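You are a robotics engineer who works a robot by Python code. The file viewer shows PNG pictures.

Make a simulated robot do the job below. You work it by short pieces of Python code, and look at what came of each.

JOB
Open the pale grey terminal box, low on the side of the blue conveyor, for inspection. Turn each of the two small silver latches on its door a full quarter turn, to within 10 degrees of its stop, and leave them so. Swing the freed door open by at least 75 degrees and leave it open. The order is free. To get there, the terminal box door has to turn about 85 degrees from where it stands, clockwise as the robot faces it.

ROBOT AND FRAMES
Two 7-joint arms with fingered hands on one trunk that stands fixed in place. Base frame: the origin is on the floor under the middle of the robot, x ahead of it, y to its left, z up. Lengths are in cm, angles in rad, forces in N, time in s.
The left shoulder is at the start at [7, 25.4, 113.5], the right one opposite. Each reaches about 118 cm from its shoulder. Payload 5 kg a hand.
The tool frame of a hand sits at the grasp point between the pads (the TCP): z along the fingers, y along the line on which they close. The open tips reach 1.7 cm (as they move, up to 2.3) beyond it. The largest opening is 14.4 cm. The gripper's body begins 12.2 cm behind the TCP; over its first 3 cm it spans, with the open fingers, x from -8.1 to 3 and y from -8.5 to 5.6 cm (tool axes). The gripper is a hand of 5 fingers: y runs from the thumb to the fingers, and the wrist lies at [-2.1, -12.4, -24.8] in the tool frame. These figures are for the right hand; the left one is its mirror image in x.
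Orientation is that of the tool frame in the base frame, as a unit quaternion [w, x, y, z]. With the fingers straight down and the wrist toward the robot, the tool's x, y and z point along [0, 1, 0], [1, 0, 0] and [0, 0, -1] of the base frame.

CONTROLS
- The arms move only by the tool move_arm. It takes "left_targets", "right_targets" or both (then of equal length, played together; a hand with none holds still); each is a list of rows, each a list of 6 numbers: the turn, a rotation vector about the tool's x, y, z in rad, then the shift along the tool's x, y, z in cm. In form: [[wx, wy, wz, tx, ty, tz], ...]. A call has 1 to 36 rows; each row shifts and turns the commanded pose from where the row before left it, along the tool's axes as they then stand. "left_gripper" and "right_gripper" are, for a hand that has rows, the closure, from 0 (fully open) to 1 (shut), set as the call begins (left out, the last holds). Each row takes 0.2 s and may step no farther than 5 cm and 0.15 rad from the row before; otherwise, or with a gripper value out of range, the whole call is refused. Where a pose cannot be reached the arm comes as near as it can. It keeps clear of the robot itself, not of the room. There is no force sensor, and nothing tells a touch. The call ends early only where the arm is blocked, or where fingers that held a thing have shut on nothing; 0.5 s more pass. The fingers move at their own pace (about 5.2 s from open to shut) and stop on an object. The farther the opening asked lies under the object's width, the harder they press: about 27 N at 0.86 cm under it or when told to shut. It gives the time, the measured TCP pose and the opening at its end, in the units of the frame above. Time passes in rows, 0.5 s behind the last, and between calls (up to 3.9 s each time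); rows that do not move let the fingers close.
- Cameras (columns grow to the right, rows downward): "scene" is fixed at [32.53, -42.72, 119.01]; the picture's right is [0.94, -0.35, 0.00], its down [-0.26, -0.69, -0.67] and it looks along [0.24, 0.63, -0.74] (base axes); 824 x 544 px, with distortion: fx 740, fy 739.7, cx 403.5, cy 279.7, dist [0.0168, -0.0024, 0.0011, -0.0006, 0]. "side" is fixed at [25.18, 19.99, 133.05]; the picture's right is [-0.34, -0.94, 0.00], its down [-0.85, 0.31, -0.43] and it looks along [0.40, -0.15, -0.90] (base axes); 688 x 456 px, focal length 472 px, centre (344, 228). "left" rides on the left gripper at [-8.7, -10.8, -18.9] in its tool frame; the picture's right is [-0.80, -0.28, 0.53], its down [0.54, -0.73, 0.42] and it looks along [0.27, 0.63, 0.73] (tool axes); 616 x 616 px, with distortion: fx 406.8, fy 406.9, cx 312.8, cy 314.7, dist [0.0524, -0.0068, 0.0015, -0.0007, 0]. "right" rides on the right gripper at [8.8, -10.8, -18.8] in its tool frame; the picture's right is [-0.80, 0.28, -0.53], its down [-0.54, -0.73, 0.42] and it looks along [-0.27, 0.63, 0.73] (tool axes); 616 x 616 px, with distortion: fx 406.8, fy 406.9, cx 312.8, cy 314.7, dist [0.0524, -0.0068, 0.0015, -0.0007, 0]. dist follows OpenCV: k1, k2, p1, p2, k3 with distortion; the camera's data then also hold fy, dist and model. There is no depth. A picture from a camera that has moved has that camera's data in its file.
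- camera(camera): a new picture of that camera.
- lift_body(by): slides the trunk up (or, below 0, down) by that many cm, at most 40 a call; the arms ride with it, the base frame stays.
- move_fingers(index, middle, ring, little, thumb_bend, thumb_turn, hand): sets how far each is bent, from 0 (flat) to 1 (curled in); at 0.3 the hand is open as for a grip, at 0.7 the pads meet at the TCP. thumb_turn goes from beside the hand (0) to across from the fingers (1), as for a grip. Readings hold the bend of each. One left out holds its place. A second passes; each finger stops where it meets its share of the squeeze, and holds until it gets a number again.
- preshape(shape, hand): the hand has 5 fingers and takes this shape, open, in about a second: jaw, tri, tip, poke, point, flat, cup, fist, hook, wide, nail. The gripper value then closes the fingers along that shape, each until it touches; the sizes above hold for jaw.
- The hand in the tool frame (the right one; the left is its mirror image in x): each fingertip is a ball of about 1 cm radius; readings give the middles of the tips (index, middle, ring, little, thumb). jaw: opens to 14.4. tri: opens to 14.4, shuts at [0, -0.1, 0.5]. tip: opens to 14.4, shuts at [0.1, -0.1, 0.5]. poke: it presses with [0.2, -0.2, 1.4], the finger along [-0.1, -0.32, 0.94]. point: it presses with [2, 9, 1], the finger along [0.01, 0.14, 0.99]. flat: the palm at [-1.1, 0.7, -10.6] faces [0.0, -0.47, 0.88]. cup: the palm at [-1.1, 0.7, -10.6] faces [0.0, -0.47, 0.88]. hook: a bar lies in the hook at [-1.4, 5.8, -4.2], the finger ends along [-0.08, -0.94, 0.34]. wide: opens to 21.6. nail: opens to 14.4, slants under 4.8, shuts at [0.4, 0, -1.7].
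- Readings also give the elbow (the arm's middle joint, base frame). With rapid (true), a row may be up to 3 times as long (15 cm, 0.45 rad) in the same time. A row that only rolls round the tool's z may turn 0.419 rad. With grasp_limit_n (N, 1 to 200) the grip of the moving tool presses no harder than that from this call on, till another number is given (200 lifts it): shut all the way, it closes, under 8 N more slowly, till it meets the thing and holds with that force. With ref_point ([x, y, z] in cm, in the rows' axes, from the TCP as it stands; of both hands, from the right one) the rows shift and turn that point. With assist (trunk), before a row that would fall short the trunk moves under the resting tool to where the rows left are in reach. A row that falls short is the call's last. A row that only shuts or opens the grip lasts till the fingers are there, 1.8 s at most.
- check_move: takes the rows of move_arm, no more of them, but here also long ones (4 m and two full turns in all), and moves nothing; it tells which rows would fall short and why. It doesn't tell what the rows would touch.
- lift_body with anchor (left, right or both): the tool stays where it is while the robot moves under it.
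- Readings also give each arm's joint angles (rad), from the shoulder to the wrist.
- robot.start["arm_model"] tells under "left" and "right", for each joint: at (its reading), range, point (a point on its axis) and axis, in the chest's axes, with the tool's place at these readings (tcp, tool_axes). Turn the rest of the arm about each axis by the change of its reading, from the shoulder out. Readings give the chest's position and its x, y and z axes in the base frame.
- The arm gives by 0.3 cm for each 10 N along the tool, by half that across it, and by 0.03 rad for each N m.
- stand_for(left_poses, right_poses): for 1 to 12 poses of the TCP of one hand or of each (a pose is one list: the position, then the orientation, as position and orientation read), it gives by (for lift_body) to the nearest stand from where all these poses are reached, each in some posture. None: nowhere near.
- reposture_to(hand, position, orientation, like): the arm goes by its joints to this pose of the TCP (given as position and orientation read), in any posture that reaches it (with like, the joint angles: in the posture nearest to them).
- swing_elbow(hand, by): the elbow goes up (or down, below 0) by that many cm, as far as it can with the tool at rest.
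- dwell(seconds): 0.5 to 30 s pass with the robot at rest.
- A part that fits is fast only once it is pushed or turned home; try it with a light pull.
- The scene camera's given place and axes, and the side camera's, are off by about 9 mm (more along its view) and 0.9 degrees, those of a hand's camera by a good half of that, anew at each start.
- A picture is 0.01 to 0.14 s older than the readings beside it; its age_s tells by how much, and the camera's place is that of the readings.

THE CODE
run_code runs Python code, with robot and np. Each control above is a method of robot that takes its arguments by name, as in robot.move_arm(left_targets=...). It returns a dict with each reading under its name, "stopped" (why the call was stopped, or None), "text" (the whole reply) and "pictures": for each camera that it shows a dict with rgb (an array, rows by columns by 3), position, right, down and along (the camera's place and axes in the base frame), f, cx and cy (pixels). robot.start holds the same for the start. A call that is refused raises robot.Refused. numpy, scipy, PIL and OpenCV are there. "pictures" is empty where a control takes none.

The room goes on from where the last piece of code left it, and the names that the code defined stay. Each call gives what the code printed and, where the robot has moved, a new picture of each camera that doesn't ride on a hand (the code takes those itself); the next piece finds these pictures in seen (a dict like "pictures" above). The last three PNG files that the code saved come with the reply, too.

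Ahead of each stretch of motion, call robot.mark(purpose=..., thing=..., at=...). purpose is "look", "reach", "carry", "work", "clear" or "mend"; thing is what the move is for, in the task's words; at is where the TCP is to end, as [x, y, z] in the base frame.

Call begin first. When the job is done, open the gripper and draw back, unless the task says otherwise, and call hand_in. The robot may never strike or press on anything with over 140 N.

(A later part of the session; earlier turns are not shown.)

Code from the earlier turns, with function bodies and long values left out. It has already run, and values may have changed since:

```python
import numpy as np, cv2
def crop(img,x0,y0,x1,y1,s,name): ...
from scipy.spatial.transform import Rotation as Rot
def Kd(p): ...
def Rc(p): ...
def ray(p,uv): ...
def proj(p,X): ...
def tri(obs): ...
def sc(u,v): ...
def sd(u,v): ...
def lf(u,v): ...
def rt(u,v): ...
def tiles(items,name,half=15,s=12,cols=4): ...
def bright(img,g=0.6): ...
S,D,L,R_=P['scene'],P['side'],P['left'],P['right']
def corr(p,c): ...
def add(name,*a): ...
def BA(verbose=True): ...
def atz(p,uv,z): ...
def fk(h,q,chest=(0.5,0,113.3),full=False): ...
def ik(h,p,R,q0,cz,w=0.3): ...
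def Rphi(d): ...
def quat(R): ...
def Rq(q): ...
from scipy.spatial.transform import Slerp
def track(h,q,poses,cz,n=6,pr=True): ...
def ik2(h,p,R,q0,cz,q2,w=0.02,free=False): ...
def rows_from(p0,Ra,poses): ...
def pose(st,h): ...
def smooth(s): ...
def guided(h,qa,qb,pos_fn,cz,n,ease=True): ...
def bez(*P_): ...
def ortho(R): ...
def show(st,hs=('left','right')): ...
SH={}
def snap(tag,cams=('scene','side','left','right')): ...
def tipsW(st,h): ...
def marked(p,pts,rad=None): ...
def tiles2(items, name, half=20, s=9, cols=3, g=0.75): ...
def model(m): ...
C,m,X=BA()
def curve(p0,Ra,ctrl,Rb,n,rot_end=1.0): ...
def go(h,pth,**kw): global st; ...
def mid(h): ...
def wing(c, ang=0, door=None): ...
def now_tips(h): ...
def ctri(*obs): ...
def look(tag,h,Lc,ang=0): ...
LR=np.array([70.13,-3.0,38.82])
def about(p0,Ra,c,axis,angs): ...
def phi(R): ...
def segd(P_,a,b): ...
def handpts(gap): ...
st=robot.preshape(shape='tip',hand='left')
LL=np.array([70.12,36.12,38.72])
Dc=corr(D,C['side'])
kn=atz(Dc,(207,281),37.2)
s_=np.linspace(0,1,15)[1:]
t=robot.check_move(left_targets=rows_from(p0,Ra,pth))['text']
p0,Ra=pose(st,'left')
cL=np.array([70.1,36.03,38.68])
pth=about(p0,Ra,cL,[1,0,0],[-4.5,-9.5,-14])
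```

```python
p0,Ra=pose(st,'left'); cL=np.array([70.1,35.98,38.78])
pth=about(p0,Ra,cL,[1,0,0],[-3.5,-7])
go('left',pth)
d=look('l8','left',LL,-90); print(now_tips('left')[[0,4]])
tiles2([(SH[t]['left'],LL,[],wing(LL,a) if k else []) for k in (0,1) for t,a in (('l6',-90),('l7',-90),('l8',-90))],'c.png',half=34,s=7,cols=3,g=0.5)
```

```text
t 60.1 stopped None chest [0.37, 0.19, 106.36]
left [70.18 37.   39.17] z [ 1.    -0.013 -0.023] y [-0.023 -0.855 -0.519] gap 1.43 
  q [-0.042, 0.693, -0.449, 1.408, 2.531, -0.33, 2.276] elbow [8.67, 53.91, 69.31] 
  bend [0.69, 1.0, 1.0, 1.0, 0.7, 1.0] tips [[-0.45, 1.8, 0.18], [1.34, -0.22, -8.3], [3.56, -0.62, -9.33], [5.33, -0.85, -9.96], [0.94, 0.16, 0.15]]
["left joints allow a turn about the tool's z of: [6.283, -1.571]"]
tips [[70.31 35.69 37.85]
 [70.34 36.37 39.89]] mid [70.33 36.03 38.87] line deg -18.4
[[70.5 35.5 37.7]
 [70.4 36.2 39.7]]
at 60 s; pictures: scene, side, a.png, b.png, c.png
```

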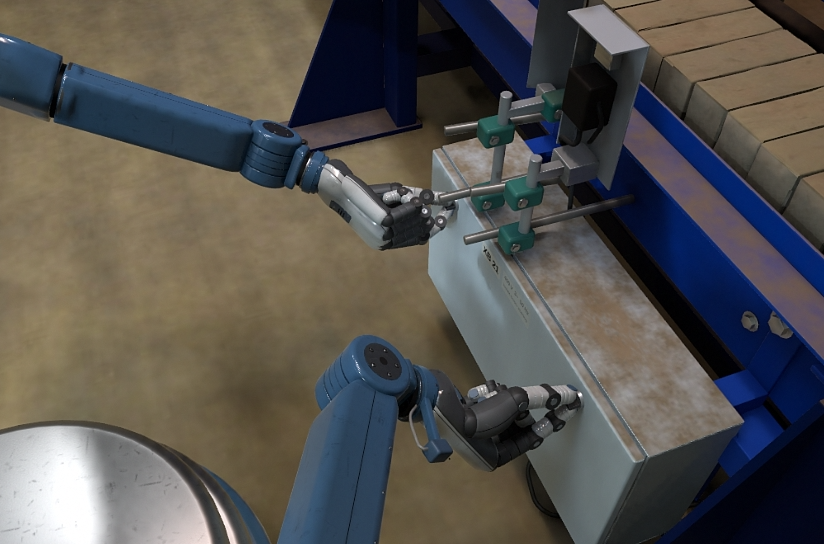

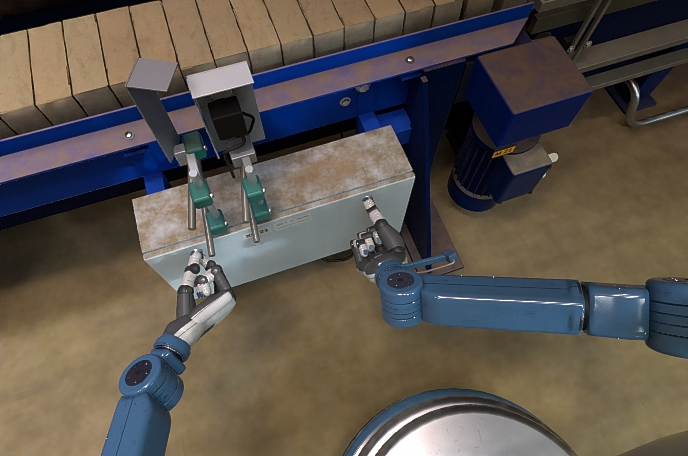

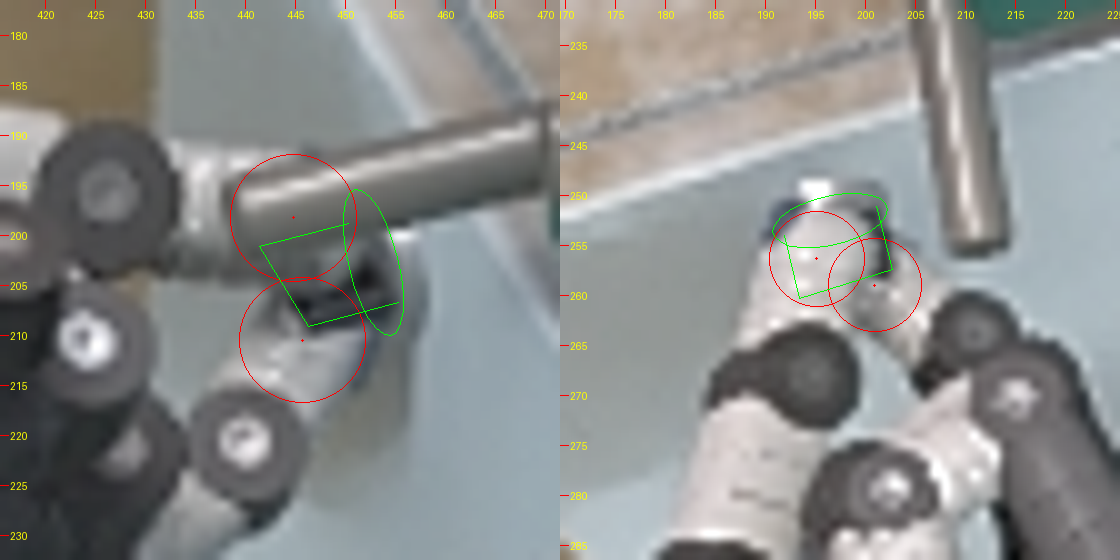

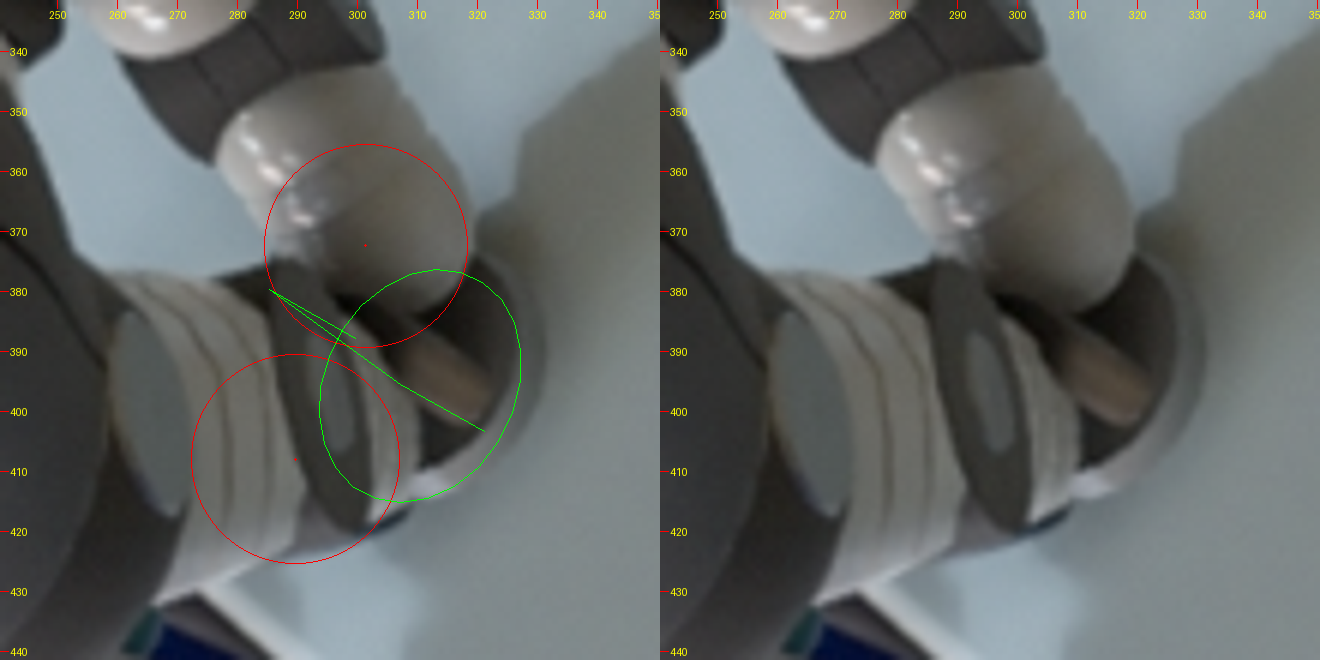

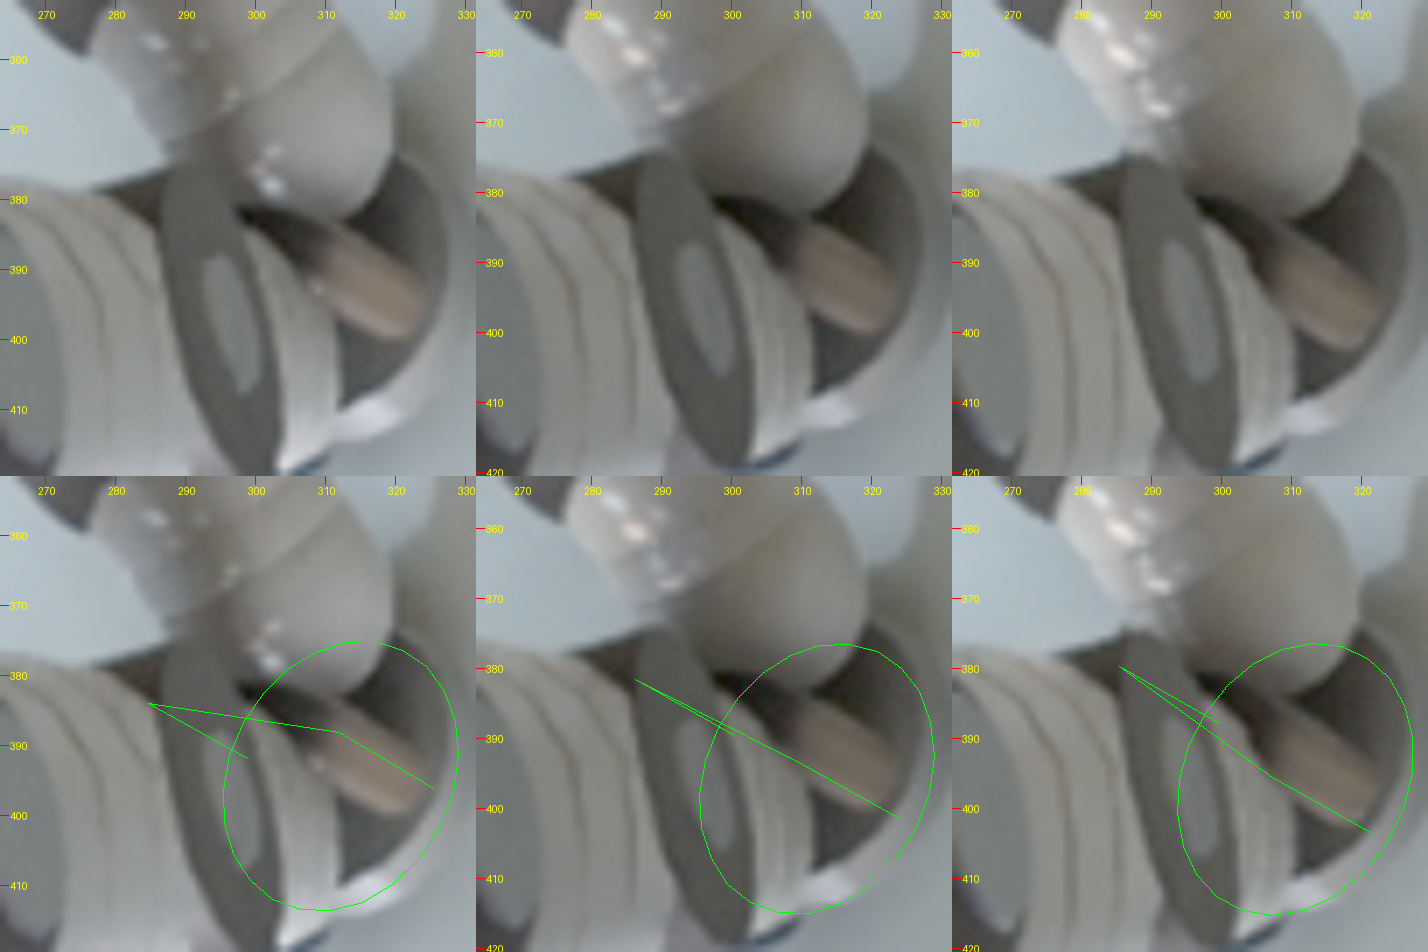

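```python
HX,HZ=72.6,11.9
def Qd(th): return Rot.from_rotvec([0,-np.radians(th),0]).as_matrix()
def ondoor(P0,th): 
    h=np.array([HX,0,HZ]); return (np.array(P0,float)-h)@Qd(th).T+h
def edge_pose(th,beta,delta=0,y=42.5,depth=2.2,off=0.8):
    b=np.radians(beta); z=np.array([0,-np.sin(b),-np.cos(b)]); yy=np.array([-1.,0,0])
    R=Qd(th-delta)@np.array([np.cross(yy,z),yy,z]).T
    return ondoor([72.1+off,y,42.0-depth],th),R
qL=np.array(st['left_joint angles'])
for cz in (106.2,98):
  for beta in (0,25,45):
    for q2 in (0.3,0.6):
        print('cz',cz,'beta',beta,'q2',q2)
        q=np.array([0.2,q2,-0.3,1.5,0.3,-1.0,3.0])
        for th,de in ((22,-15),(40,-5),(60,5),(75,12),(90,20)):
            p,R=edge_pose(th,beta,de); q,e=ik2('left',p,R,q,cz,q2,free=True); J=fk('left',q,(0.5,0,cz),True)[2]
            print('  ',th,q.round(2),round(e,2),J[3].round(0),J[5].round(0))
p0,Ra=pose(st,'right')
print(robot.check_move(right_targets=rows_from(p0,Ra,[(ondoor(p0,a),Qd(a)@Ra) for a in np.arange(2,37,2)]))['text'])
```

```text
cz 106.2 beta 0 q2 0.3
   22 [ 0.08  0.3   0.02  1.63  0.3  -1.72  3.14] 0.0 [14. 39. 62.] [57. 40. 65.]
   40 [-0.18  0.3   0.06  1.77  0.31 -1.47  3.14] 0.0 [ 3. 39. 62.] [46. 40. 60.]
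   60 [-0.38  0.3   0.04  1.71  0.3  -1.03  3.14] 0.0 [-6. 39. 63.] [35. 40. 51.]
   75 [-0.42  0.3  -0.01  1.53  0.31 -0.66  3.13] 0.0 [-8. 39. 64.] [29. 40. 42.]
   90 [-0.35  0.3  -0.1   1.23  0.35 -0.29  3.11] 0.0 [-5. 39. 63.] [26. 40. 32.]
cz 106.2 beta 0 q2 0.6
   22 [ 0.13  0.6  -0.31  1.63  0.61 -1.58  3.43] 0.0 [15. 51. 68.] [57. 40. 65.]
   40 [-0.15  0.6  -0.23  1.77  0.5  -1.34  3.45] 0.0 [ 5. 51. 67.] [46. 40. 60.]
   60 [-0.34  0.6  -0.26  1.71  0.36 -0.93  3.51] 0.0 [-3. 51. 68.] [35. 40. 51.]
   75 [-0.36  0.6  -0.38  1.53  0.17 -0.58  3.69] 0.0 [-4. 51. 68.] [29. 40. 42.]
   90 [-0.22  0.6  -0.65  1.23 -0.41 -0.3   4.38] 0.0 [ 1. 50. 67.] [26. 40. 32.]
cz 106.2 beta 25 q2 0.3
   22 [ 0.13  0.3   0.22  1.48  0.59 -1.8   2.69] 0.0 [16. 40. 63.] [58. 51. 64.]
   40 [-0.12  0.3   0.26  1.62  0.67 -1.57  2.62] 0.0 [ 5. 40. 62.] [47. 51. 59.]
   60 [-0.31  0.3   0.24  1.57  0.79 -1.2   2.45] 0.0 [-3. 40. 63.] [37. 51. 50.]
   75 [-0.35  0.3   0.2   1.38  0.96 -0.9   2.21] 0.0 [-5. 40. 63.] [31. 51. 41.]
   90 [-0.28  0.3   0.13  1.06  1.3  -0.67  1.79] 0.0 [-2. 40. 62.] [27. 51. 32.]
cz 106.2 beta 25 q2 0.6
   22 [ 0.12  0.6  -0.13  1.48  0.96 -1.57  2.93] 0.0 [15. 51. 68.] [58. 51. 64.]
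   40 [-0.15  0.6  -0.04  1.62  0.94 -1.34  2.85] 0.0 [ 5. 52. 67.] [47. 51. 59.]
   60 [-0.34  0.6  -0.07  1.57  0.99 -0.94  2.68] 0.0 [-2. 52. 69.] [37. 51. 50.]
   75 [-0.35  0.6  -0.2   1.38  1.17 -0.61  2.44] 0.0 [-3. 51. 68.] [31. 51. 41.]
   90 [-0.22  0.6  -0.45  1.06  1.84 -0.34  1.79] 0.0 [ 2. 50. 67.] [27. 51. 32.]
cz 106.2 beta 45 q2 0.3
   22 [ 0.26  0.3   0.35  1.21  0.69 -1.93  2.33] 0.0 [22. 40. 64.] [61. 59. 61.]
   40 [ 0.02  0.3   0.37  1.36  0.81 -1.77  2.23] 0.0 [11. 40. 62.] [50. 59. 56.]
   60 [-0.15  0.3   0.37  1.32  0.95 -1.48  2.01] 0.0 [ 4. 40. 62.] [40. 59. 47.]
   75 [-0.18  0.3   0.34  1.13  1.08 -1.25  1.75] 0.0 [ 2. 40. 62.] [34. 59. 39.]
   90 [-0.07  0.3   0.33  0.76  1.24 -1.09  1.37] 0.0 [ 7. 40. 62.] [31. 59. 30.]
cz 106.2 beta 45 q2 0.6
   22 [ 0.22  0.6  -0.11  1.21  1.19 -1.67  2.52] 0.0 [19. 51. 69.] [61. 59. 61.]
   40 [-0.04  0.6  -0.01  1.36  1.21 -1.49  2.4 ] 0.0 [ 9. 52. 68.] [50. 59. 56.]
   60 [-0.21  0.6  -0.03  1.32  1.31 -1.18  2.15] 0.0 [ 3. 52. 68.] [40. 59. 47.]
   75 [-0.21  0.6  -0.16  1.13  1.53 -0.94  1.84] 0.0 [ 2. 51. 67.] [34. 59. 39.]
   90 [-0.04  0.6  -0.51  0.76  2.07 -0.76  1.33] 0.0 [ 9. 50. 67.] [31. 59. 30.]
cz 98 beta 0 q2 0.3
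   22 [ 0.11  0.3   0.06  1.78  0.31 -1.91  3.14] 0.0 [16. 39. 54.] [57. 40. 65.]
   40 [-0.17  0.3   0.11  1.94  0.32 -1.65  3.15] 0.0 [ 3. 40. 54.] [46. 40. 60.]
   60 [-0.42  0.3   0.11  1.92  0.32 -1.21  3.15] 0.0 [-8. 40. 56.] [35. 40. 51.]
   75 [-0.5   0.3   0.06  1.77  0.3  -0.83  3.14] 0.0 [-11.  39.  57.] [29. 40. 42.]
   90 [-0.48  0.3  -0.01  1.53  0.31 -0.48  3.13] 0.0 [-10.  39.  57.] [26. 40. 32.]
cz 98 beta 0 q2 0.6
   22 [ 0.13  0.6  -0.22  1.78  0.63 -1.76  3.44] 0.0 [16. 51. 60.] [57. 40. 65.]
   40 [-0.16  0.6  -0.12  1.94  0.52 -1.52  3.44] 0.0 [ 4. 51. 59.] [46. 40. 60.]
   60 [-0.41  0.6  -0.13  1.92  0.38 -1.1   3.48] 0.0 [-5. 51. 61.] [35. 40. 51.]
   75 [-0.48  0.6  -0.22  1.77  0.23 -0.74  3.59] 0.0 [-8. 51. 62.] [29. 40. 42.]
   90 [-0.41  0.6  -0.39  1.53 -0.05 -0.43  3.89] 0.0 [-6. 51. 61.] [26. 40. 32.]
cz 98 beta 25 q2 0.3
   22 [ 0.16  0.3   0.26  1.64  0.61 -1.97  2.76] 0.0 [17. 40. 55.] [58. 51. 64.]
   40 [-0.11  0.3   0.31  1.79  0.69 -1.75  2.69] 0.0 [ 6. 40. 54.] [47. 51. 59.]
   60 [-0.35  0.3   0.31  1.78  0.78 -1.36  2.54] 0.0 [-5. 40. 55.] [37. 51. 50.]
   75 [-0.44  0.3   0.26  1.63  0.9  -1.03  2.35] 0.0 [-9. 40. 56.] [31. 51. 41.]
   90 [-0.41  0.3   0.2   1.39  1.11 -0.77  2.05] 0.0 [-7. 40. 56.] [27. 51. 32.]
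cz 98 beta 25 q2 0.6
   22 [ 0.12  0.6  -0.03  1.64  0.96 -1.74  3.  ] 0.0 [15. 52. 60.] [58. 51. 64.]
   40 [-0.18  0.6   0.07  1.79  0.94 -1.51  2.92] 0.0 [ 4. 52. 60.] [47. 51. 59.]
   60 [-0.42  0.6   0.06  1.78  0.95 -1.1   2.77] 0.0 [-5. 52. 61.] [37. 51. 50.]
   75 [-0.48  0.6  -0.03  1.63  1.04 -0.77  2.58] 0.0 [-7. 52. 62.] [31. 51. 41.]
   90 [-0.41  0.6  -0.19  1.39  1.33 -0.47  2.24] 0.0 [-5. 51. 61.] [27. 51. 32.]
cz 98 beta 45 q2 0.3
   22 [ 0.22  0.43  0.22  1.39  0.94 -1.99  2.54] 0.01 [20. 45. 58.] [61. 59. 61.]
   40 [ 0.01  0.3   0.42  1.56  0.84 -1.92  2.34] 0.0 [11. 41. 54.] [50. 59. 56.]
   60 [-0.21  0.3   0.42  1.55  0.96 -1.62  2.14] 0.0 [ 1. 41. 54.] [40. 59. 47.]
   75 [-0.28  0.3   0.38  1.42  1.06 -1.37  1.91] 0.0 [-2. 40. 55.] [34. 59. 39.]
   90 [-0.24  0.3   0.34  1.16  1.2  -1.17  1.63] 0.0 [-0. 40. 54.] [31. 59. 30.]
cz 98 beta 45 q2 0.6
   22 [ 0.19  0.6   0.01  1.39  1.18 -1.82  2.64] 0.0 [18. 52. 61.] [61. 59. 61.]
   40 [-0.08  0.6   0.12  1.56  1.2  -1.64  2.52] 0.0 [ 8. 52. 60.] [50. 59. 56.]
   60 [-0.3   0.6   0.11  1.55  1.26 -1.32  2.29] 0.0 [-1. 52. 60.] [40. 59. 47.]
   75 [-0.35  0.6   0.03  1.42  1.39 -1.06  2.03] 0.0 [-3. 52. 61.] [34. 59. 39.]
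   90 [-0.28  0.6  -0.14  1.16  1.64 -0.85  1.68] 0.0 [-0. 51. 60.] [31. 59. 30.]
right hand would fall short: row 14, 15, 16, 17, 18 (row 14: the arm would meet the robot's body; short by 0.8 cm and 0.035 rad; no clear posture reaches the last pose from here; it does with the tool turned by [0.052, 0.524, -0.07] rad about the base axes; with assist the robot looks for a place from which the rows are in reach)
right fingertips at the last pose, as now bent (base frame): [[55.5, -3.4, 31.5], [47.8, -1.8, 27.1], [47.1, 0.5, 26.5], [46.5, 2.2, 26.0], [54.2, -2.4, 33.1]]
at 60 s; pictures: scene, side
```

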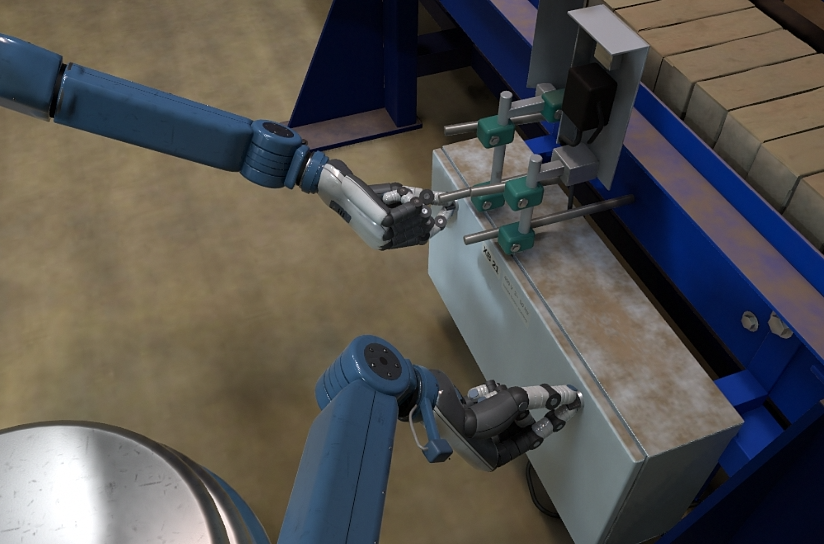

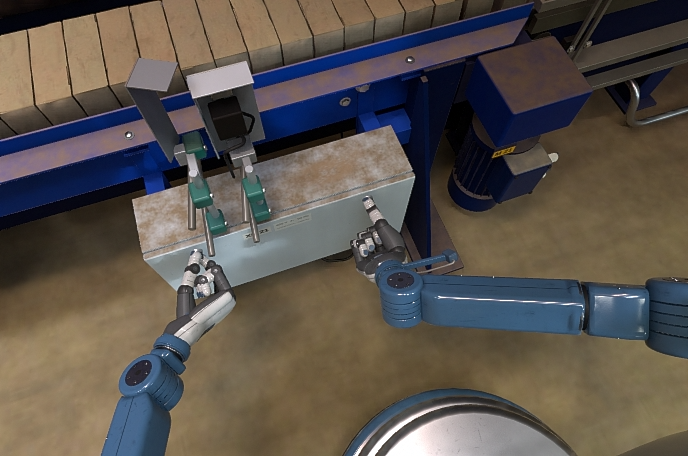

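```python
p0,Ra=pose(st,'left')
TH1=24; BETA=30
pE,RE=edge_pose(TH1,BETA,-8,depth=2.4); pS=pE-RE[:,2]*8; print(pE,pS)
sl=Slerp([0,1],Rot.from_matrix([Ra,RE])); print('turn',Rot.from_matrix(Ra.T@RE).magnitude())
pA=np.array([60.5,40,42.0])
f=bez(p0+[-0.8,0,0],p0+[-5,0,0],pA)
A_=[(p0,Ra),(p0,Ra),(p0+[-0.2,0,0],Ra),(p0+[-0.8,0,0],Ra)]+[(f(s),sl(0.25*max(0,(s-0.3)/0.7)).as_matrix()) for s in np.linspace(0,1,8)[1:]]
B_=curve(pA,A_[-1][1],[[57.5,42.5,44.5],pS],RE,10)
def dl_(th): return -8+ (th-TH1)/(90-TH1)*20
C_=[(pE,RE)]+[edge_pose(th,BETA,dl_(th),depth=2.4) for th in np.arange(30,97,6)]
t=robot.check_move(left_targets=rows_from(p0,Ra,A_+B_+C_))['text']; print(t)
if t.startswith('every'):
    robot.mark(purpose='clear',thing='left silver latch',at=list(map(float,pA)))
    go('left',A_,left_gripper=0.65)
    d=look('l9','left',LL,-90)
```

```text
[61.60745862 42.5        37.32723017] [57.93607027 46.5        43.20267973]
turn 1.2741253200068694
every row is in reach
left fingertips at the last pose, as now bent (base frame): [[45.4, 42.4, 7.1], [37.5, 45.2, 10.1], [35.6, 43.7, 10.8], [34.2, 42.6, 11.2], [44.8, 41.3, 8.8]]
t 64.0 stopped None chest [0.33, 0.25, 106.58]
left [60.6  40.   41.77] z [ 0.958 -0.217 -0.185] y [-0.285 -0.732 -0.619] gap 5.22 
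  q [-0.127, 1.033, -0.576, 1.641, 2.384, -0.328, 2.52] elbow [6.7, 64.51, 80.88] 
  bend [0.55, 0.93, 0.95, 0.96, 0.56, 1.0] tips [[0.01, 3.7, 0.45], [1.32, -0.48, -6.71], [3.65, -1.01, -7.91], [5.15, -1.07, -8.74], [0.12, -3.66, 0.47]]
["left joints allow a turn about the tool's z of: [0.175, -1.396]"]
tips [[59.98 37.19 39.4 ]
 [62.1  42.5  44.04]] mid [61.04 39.84 41.72] line deg -48.9
at 64 s; pictures: scene, side, a.png, b.png
```

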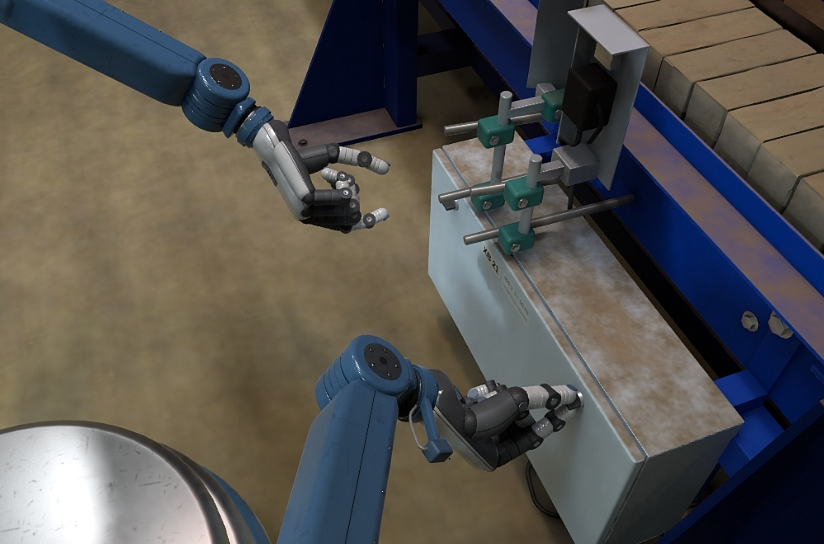

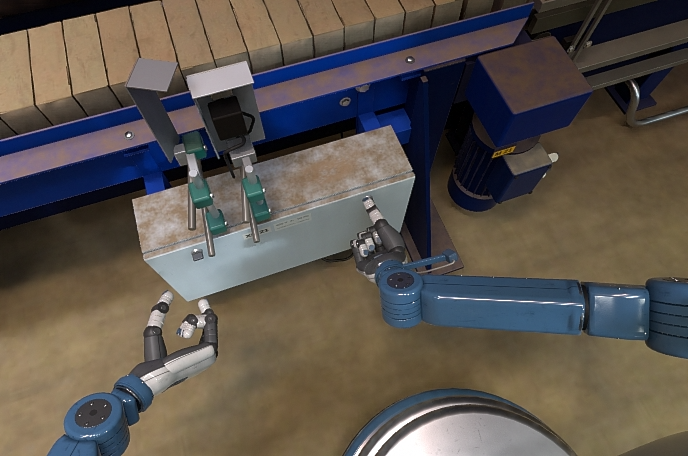

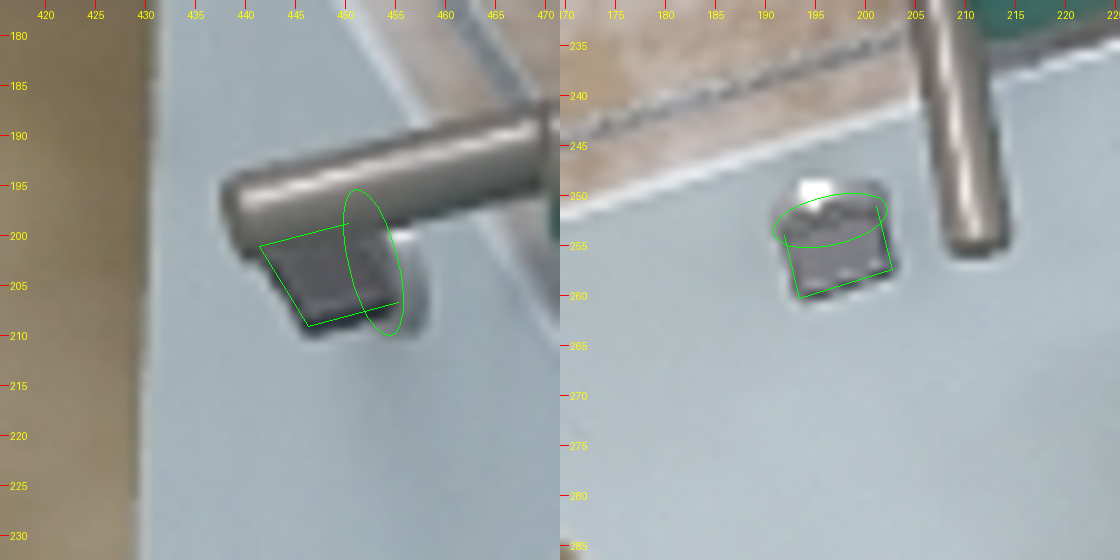

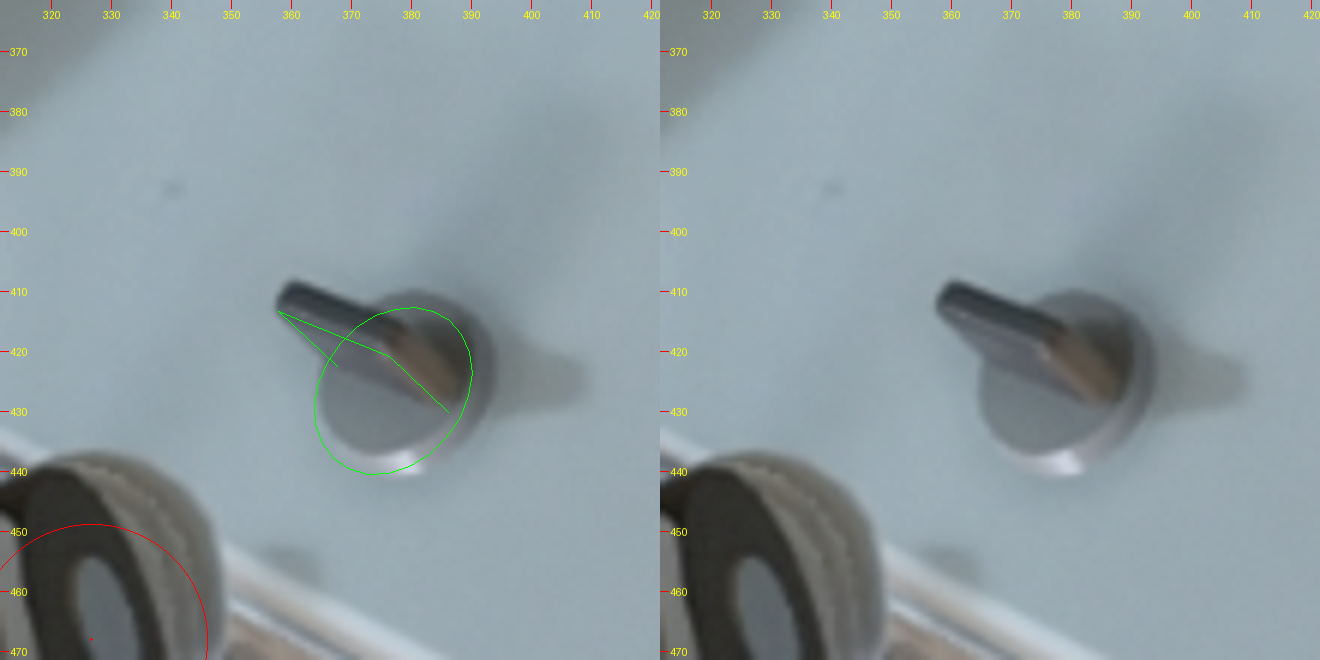

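```python
robot.mark(purpose='reach',thing='terminal box door',at=list(map(float,pE)))
st=robot.preshape(shape='jaw',hand='left')
p0,Ra=pose(st,'left')
pS=pE-RE[:,2]*8+[0,0,1.0]
go('left',curve(p0,Ra,[[58,42.5,44.5],pS],RE,12),left_gripper=0.55)
robot.mark(purpose='work',thing='terminal box door',at=list(map(float,ondoor(pose(st,'right')[0],TH1))))
pR0,RR0=pose(st,'right')
go('right',[(ondoor(pR0,a),Qd(a)@RR0) for a in (0.5,1.2,2.0)])
def doorlines(th):
    F=np.array([[72.1,-14.45,42],[72.1,46.03,42],[72.1,46.03,11.69],[72.1,-14.45,11.69],[72.1,-14.45,42]])
    return [ondoor(F,th),ondoor(F+[1.5,0,0],th)]
d=look('d1','right',ondoor(LR,2),-90)
tiles2([(SH[t][c],X['TR']+[0,3,0],[]) for c in ('scene','side') for t in ('l9','d1')],'c.png',half=35,s=7,cols=2)
```

```text
t 67.8 stopped None chest [0.45, 0.16, 106.6]
left [57.8  46.61 44.28] z [ 0.452 -0.505 -0.735] y [-0.851  0.002 -0.525] gap 6.41 
  q [0.55, 1.182, -1.054, 1.56, 1.691, -1.168, 2.997] elbow [19.12, 67.4, 89.67] 
  bend [0.52, 0.52, 0.52, 0.52, 0.52, 1.0] tips [[-0.8, 4.16, 0.6], [1.51, 4.38, 0.61], [3.96, 4.38, 0.02], [6.04, 4.66, -1.75], [0.0, -4.42, 0.4]]
["left joints allow a turn about the tool's z of: [2.443, -0.873]"]
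t 68.8 stopped None chest [0.46, 0.17, 106.6]
right [69.13 -3.   38.67] z [ 0.999 -0.007  0.033] y [ 0.031 -0.164 -0.986] gap 0.11 
  q [0.361, 0.274, -1.25, 1.428, 2.564, 1.152, 1.405] elbow [24.21, -34.86, 64.04] 
  bend [0.7, 1.0, 1.0, 1.0, 0.7, 1.0] tips [[0.22, 0.99, 0.54], [-1.18, -0.3, -8.26], [-3.56, -0.63, -9.33], [-5.14, -0.85, -10.02], [-0.46, -1.18, 0.37]]
["right joints allow a turn about the tool's z of: [2.269, -1.571]"]
tips [[69.7  -3.38 37.75]
 [69.47 -2.36 39.77]] mid [69.58 -2.87 38.76] line deg -26.9
at 69 s; pictures: scene, side, a.png, b.png, c.png
```

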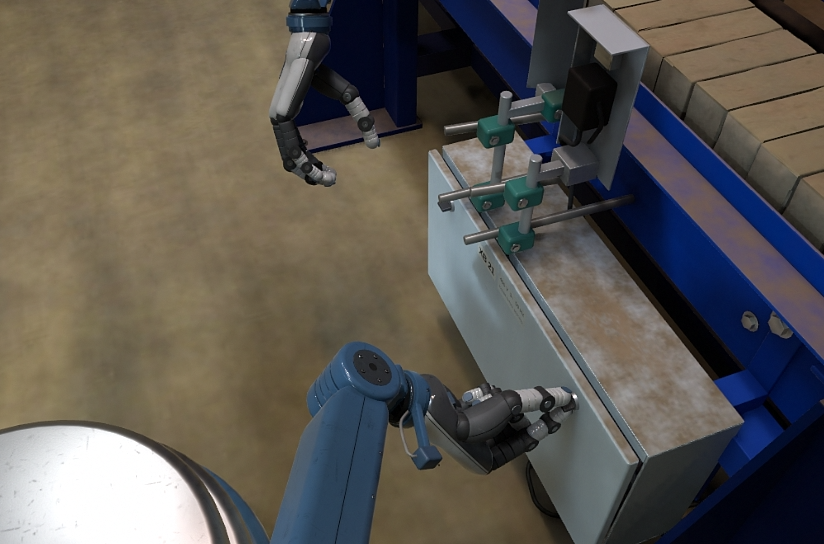

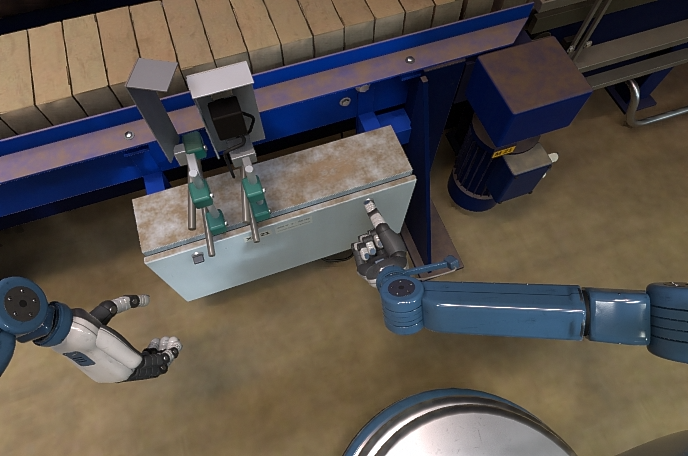

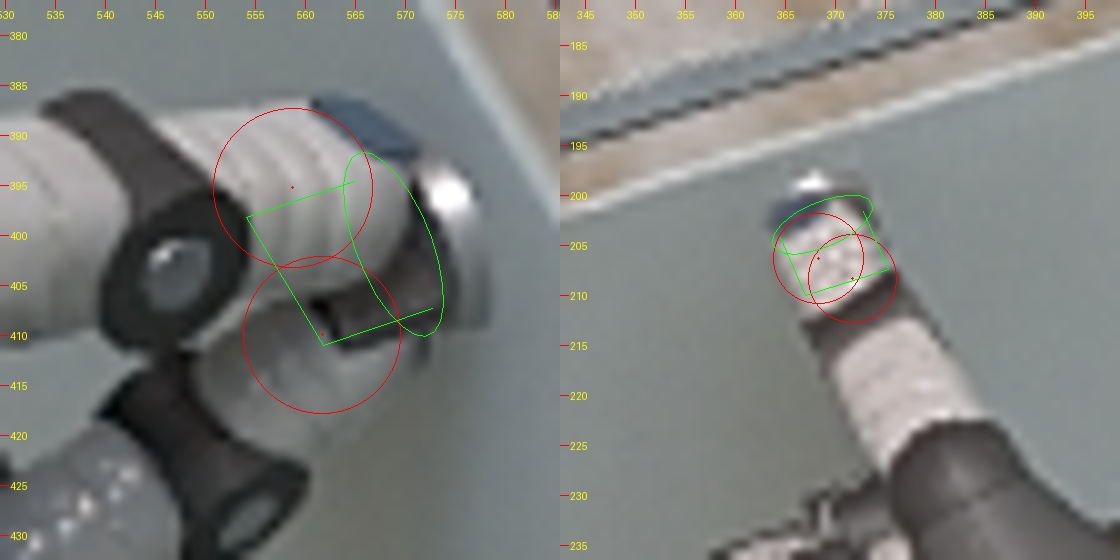

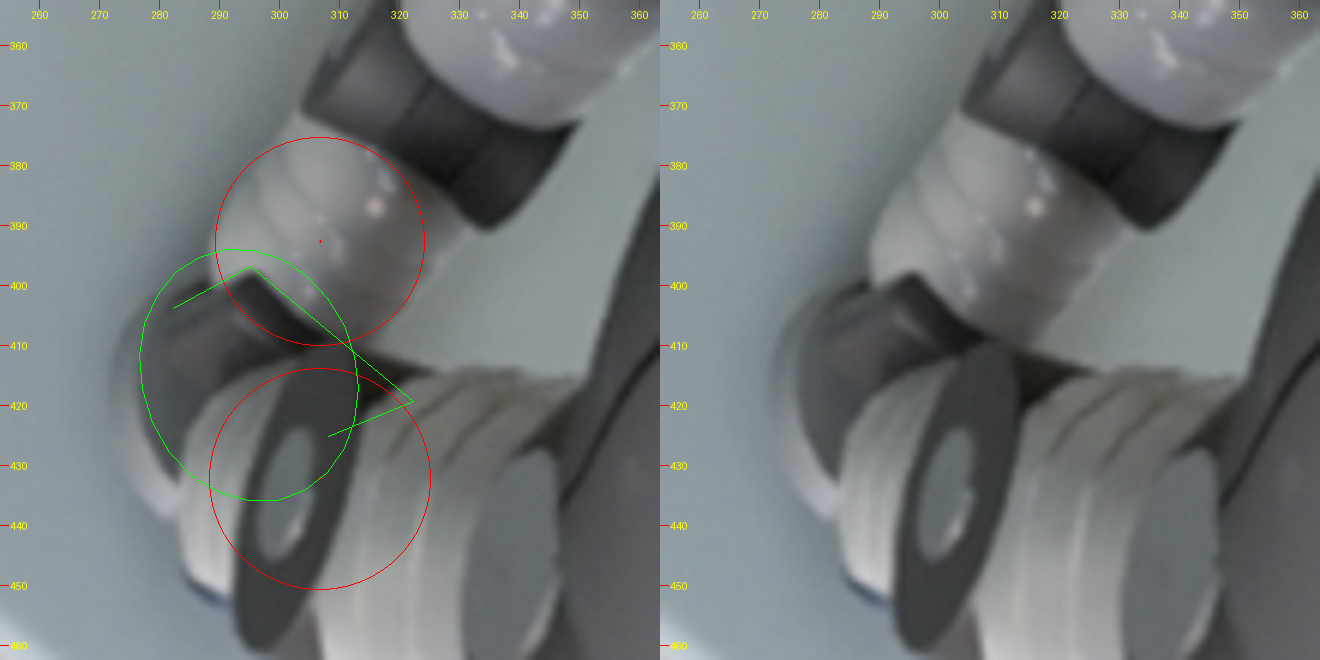

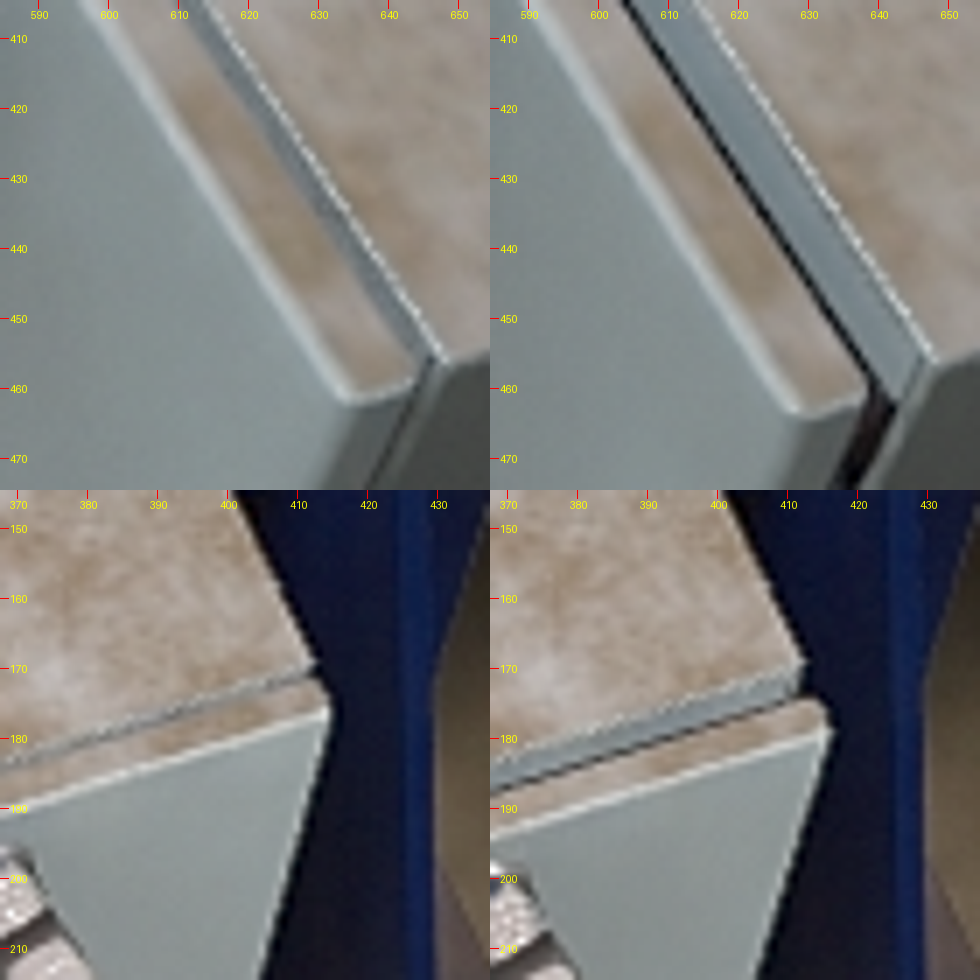

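```python
s_=np.linspace(0,1,13)[1:]
angs=2+(TH1-2)*(0.4*s_+0.6*smooth(s_))
rows=rows_from(ondoor(pR0,2),Qd(2)@RR0,[(ondoor(pR0,a),Qd(a)@RR0) for a in angs])
t=robot.check_move(right_targets=rows)['text']; print(t)
if t.startswith('every'):
    st=robot.move_arm(right_targets=rows); show(st)
    d=snap('d2'); d['st']=st
    tiles2([(d[c],ondoor(X[k],TH1),[],doorlines(TH1)) for c in ('scene','side') for k in ('TR','TL','BL')],'a.png',half=25,s=8,cols=3)
    tiles2([(d['right'],ondoor(LR,TH1),[],[ondoor(np.array(l),TH1) for l in wing(LR,-90)]),(d['right'],ondoor(LR,TH1),[])],'b.png',half=50,s=6,cols=2)
    tiles2([(d['left'],pose(st,'left')[0]+pose(st,'left')[1]@[0,4,0],[],[np.linspace(a,b,12) for l in doorlines(TH1) for a,b in zip(l[:-1],l[1:])])],'c.png',half=300,s=2,cols=1)
```

```text
every row is in reach
right fingertips at the last pose, as now bent (base frame): [[60.0, -3.3, 34.7], [51.6, -1.7, 32.0], [50.7, 0.6, 31.5], [50.1, 2.3, 31.1], [59.1, -2.3, 36.5]]
t 71.7 stopped None chest [0.41, 0.16, 106.57]
left [57.85 46.6  44.3 ] z [ 0.454 -0.504 -0.735] y [-0.851  0.    -0.526] gap 6.41 
  q [0.55, 1.183, -1.052, 1.562, 1.689, -1.166, 3.0] elbow [19.23, 67.53, 90.18] 
  bend [0.52, 0.52, 0.52, 0.52, 0.52, 1.0] tips [[-0.8, 4.16, 0.6], [1.51, 4.38, 0.61], [3.96, 4.38, 0.02], [6.04, 4.66, -1.75], [0.0, -4.42, 0.4]]
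right [59.01 -2.99 35.14] z [0.914 0.002 0.405] y [ 0.4   -0.168 -0.901] gap 0.12 
  q [0.248, 0.209, -1.417, 1.164, 1.967, 1.262, 1.932] elbow [18.76, -31.91, 61.66] 
  bend [0.69, 1.0, 1.0, 1.0, 0.7, 1.0] tips [[0.22, 0.99, 0.54], [-1.18, -0.3, -8.26], [-3.56, -0.63, -9.33], [-5.14, -0.85, -10.02], [-0.46, -1.18, 0.37]]
at 72 s; pictures: scene, side, a.png, b.png, c.png
```

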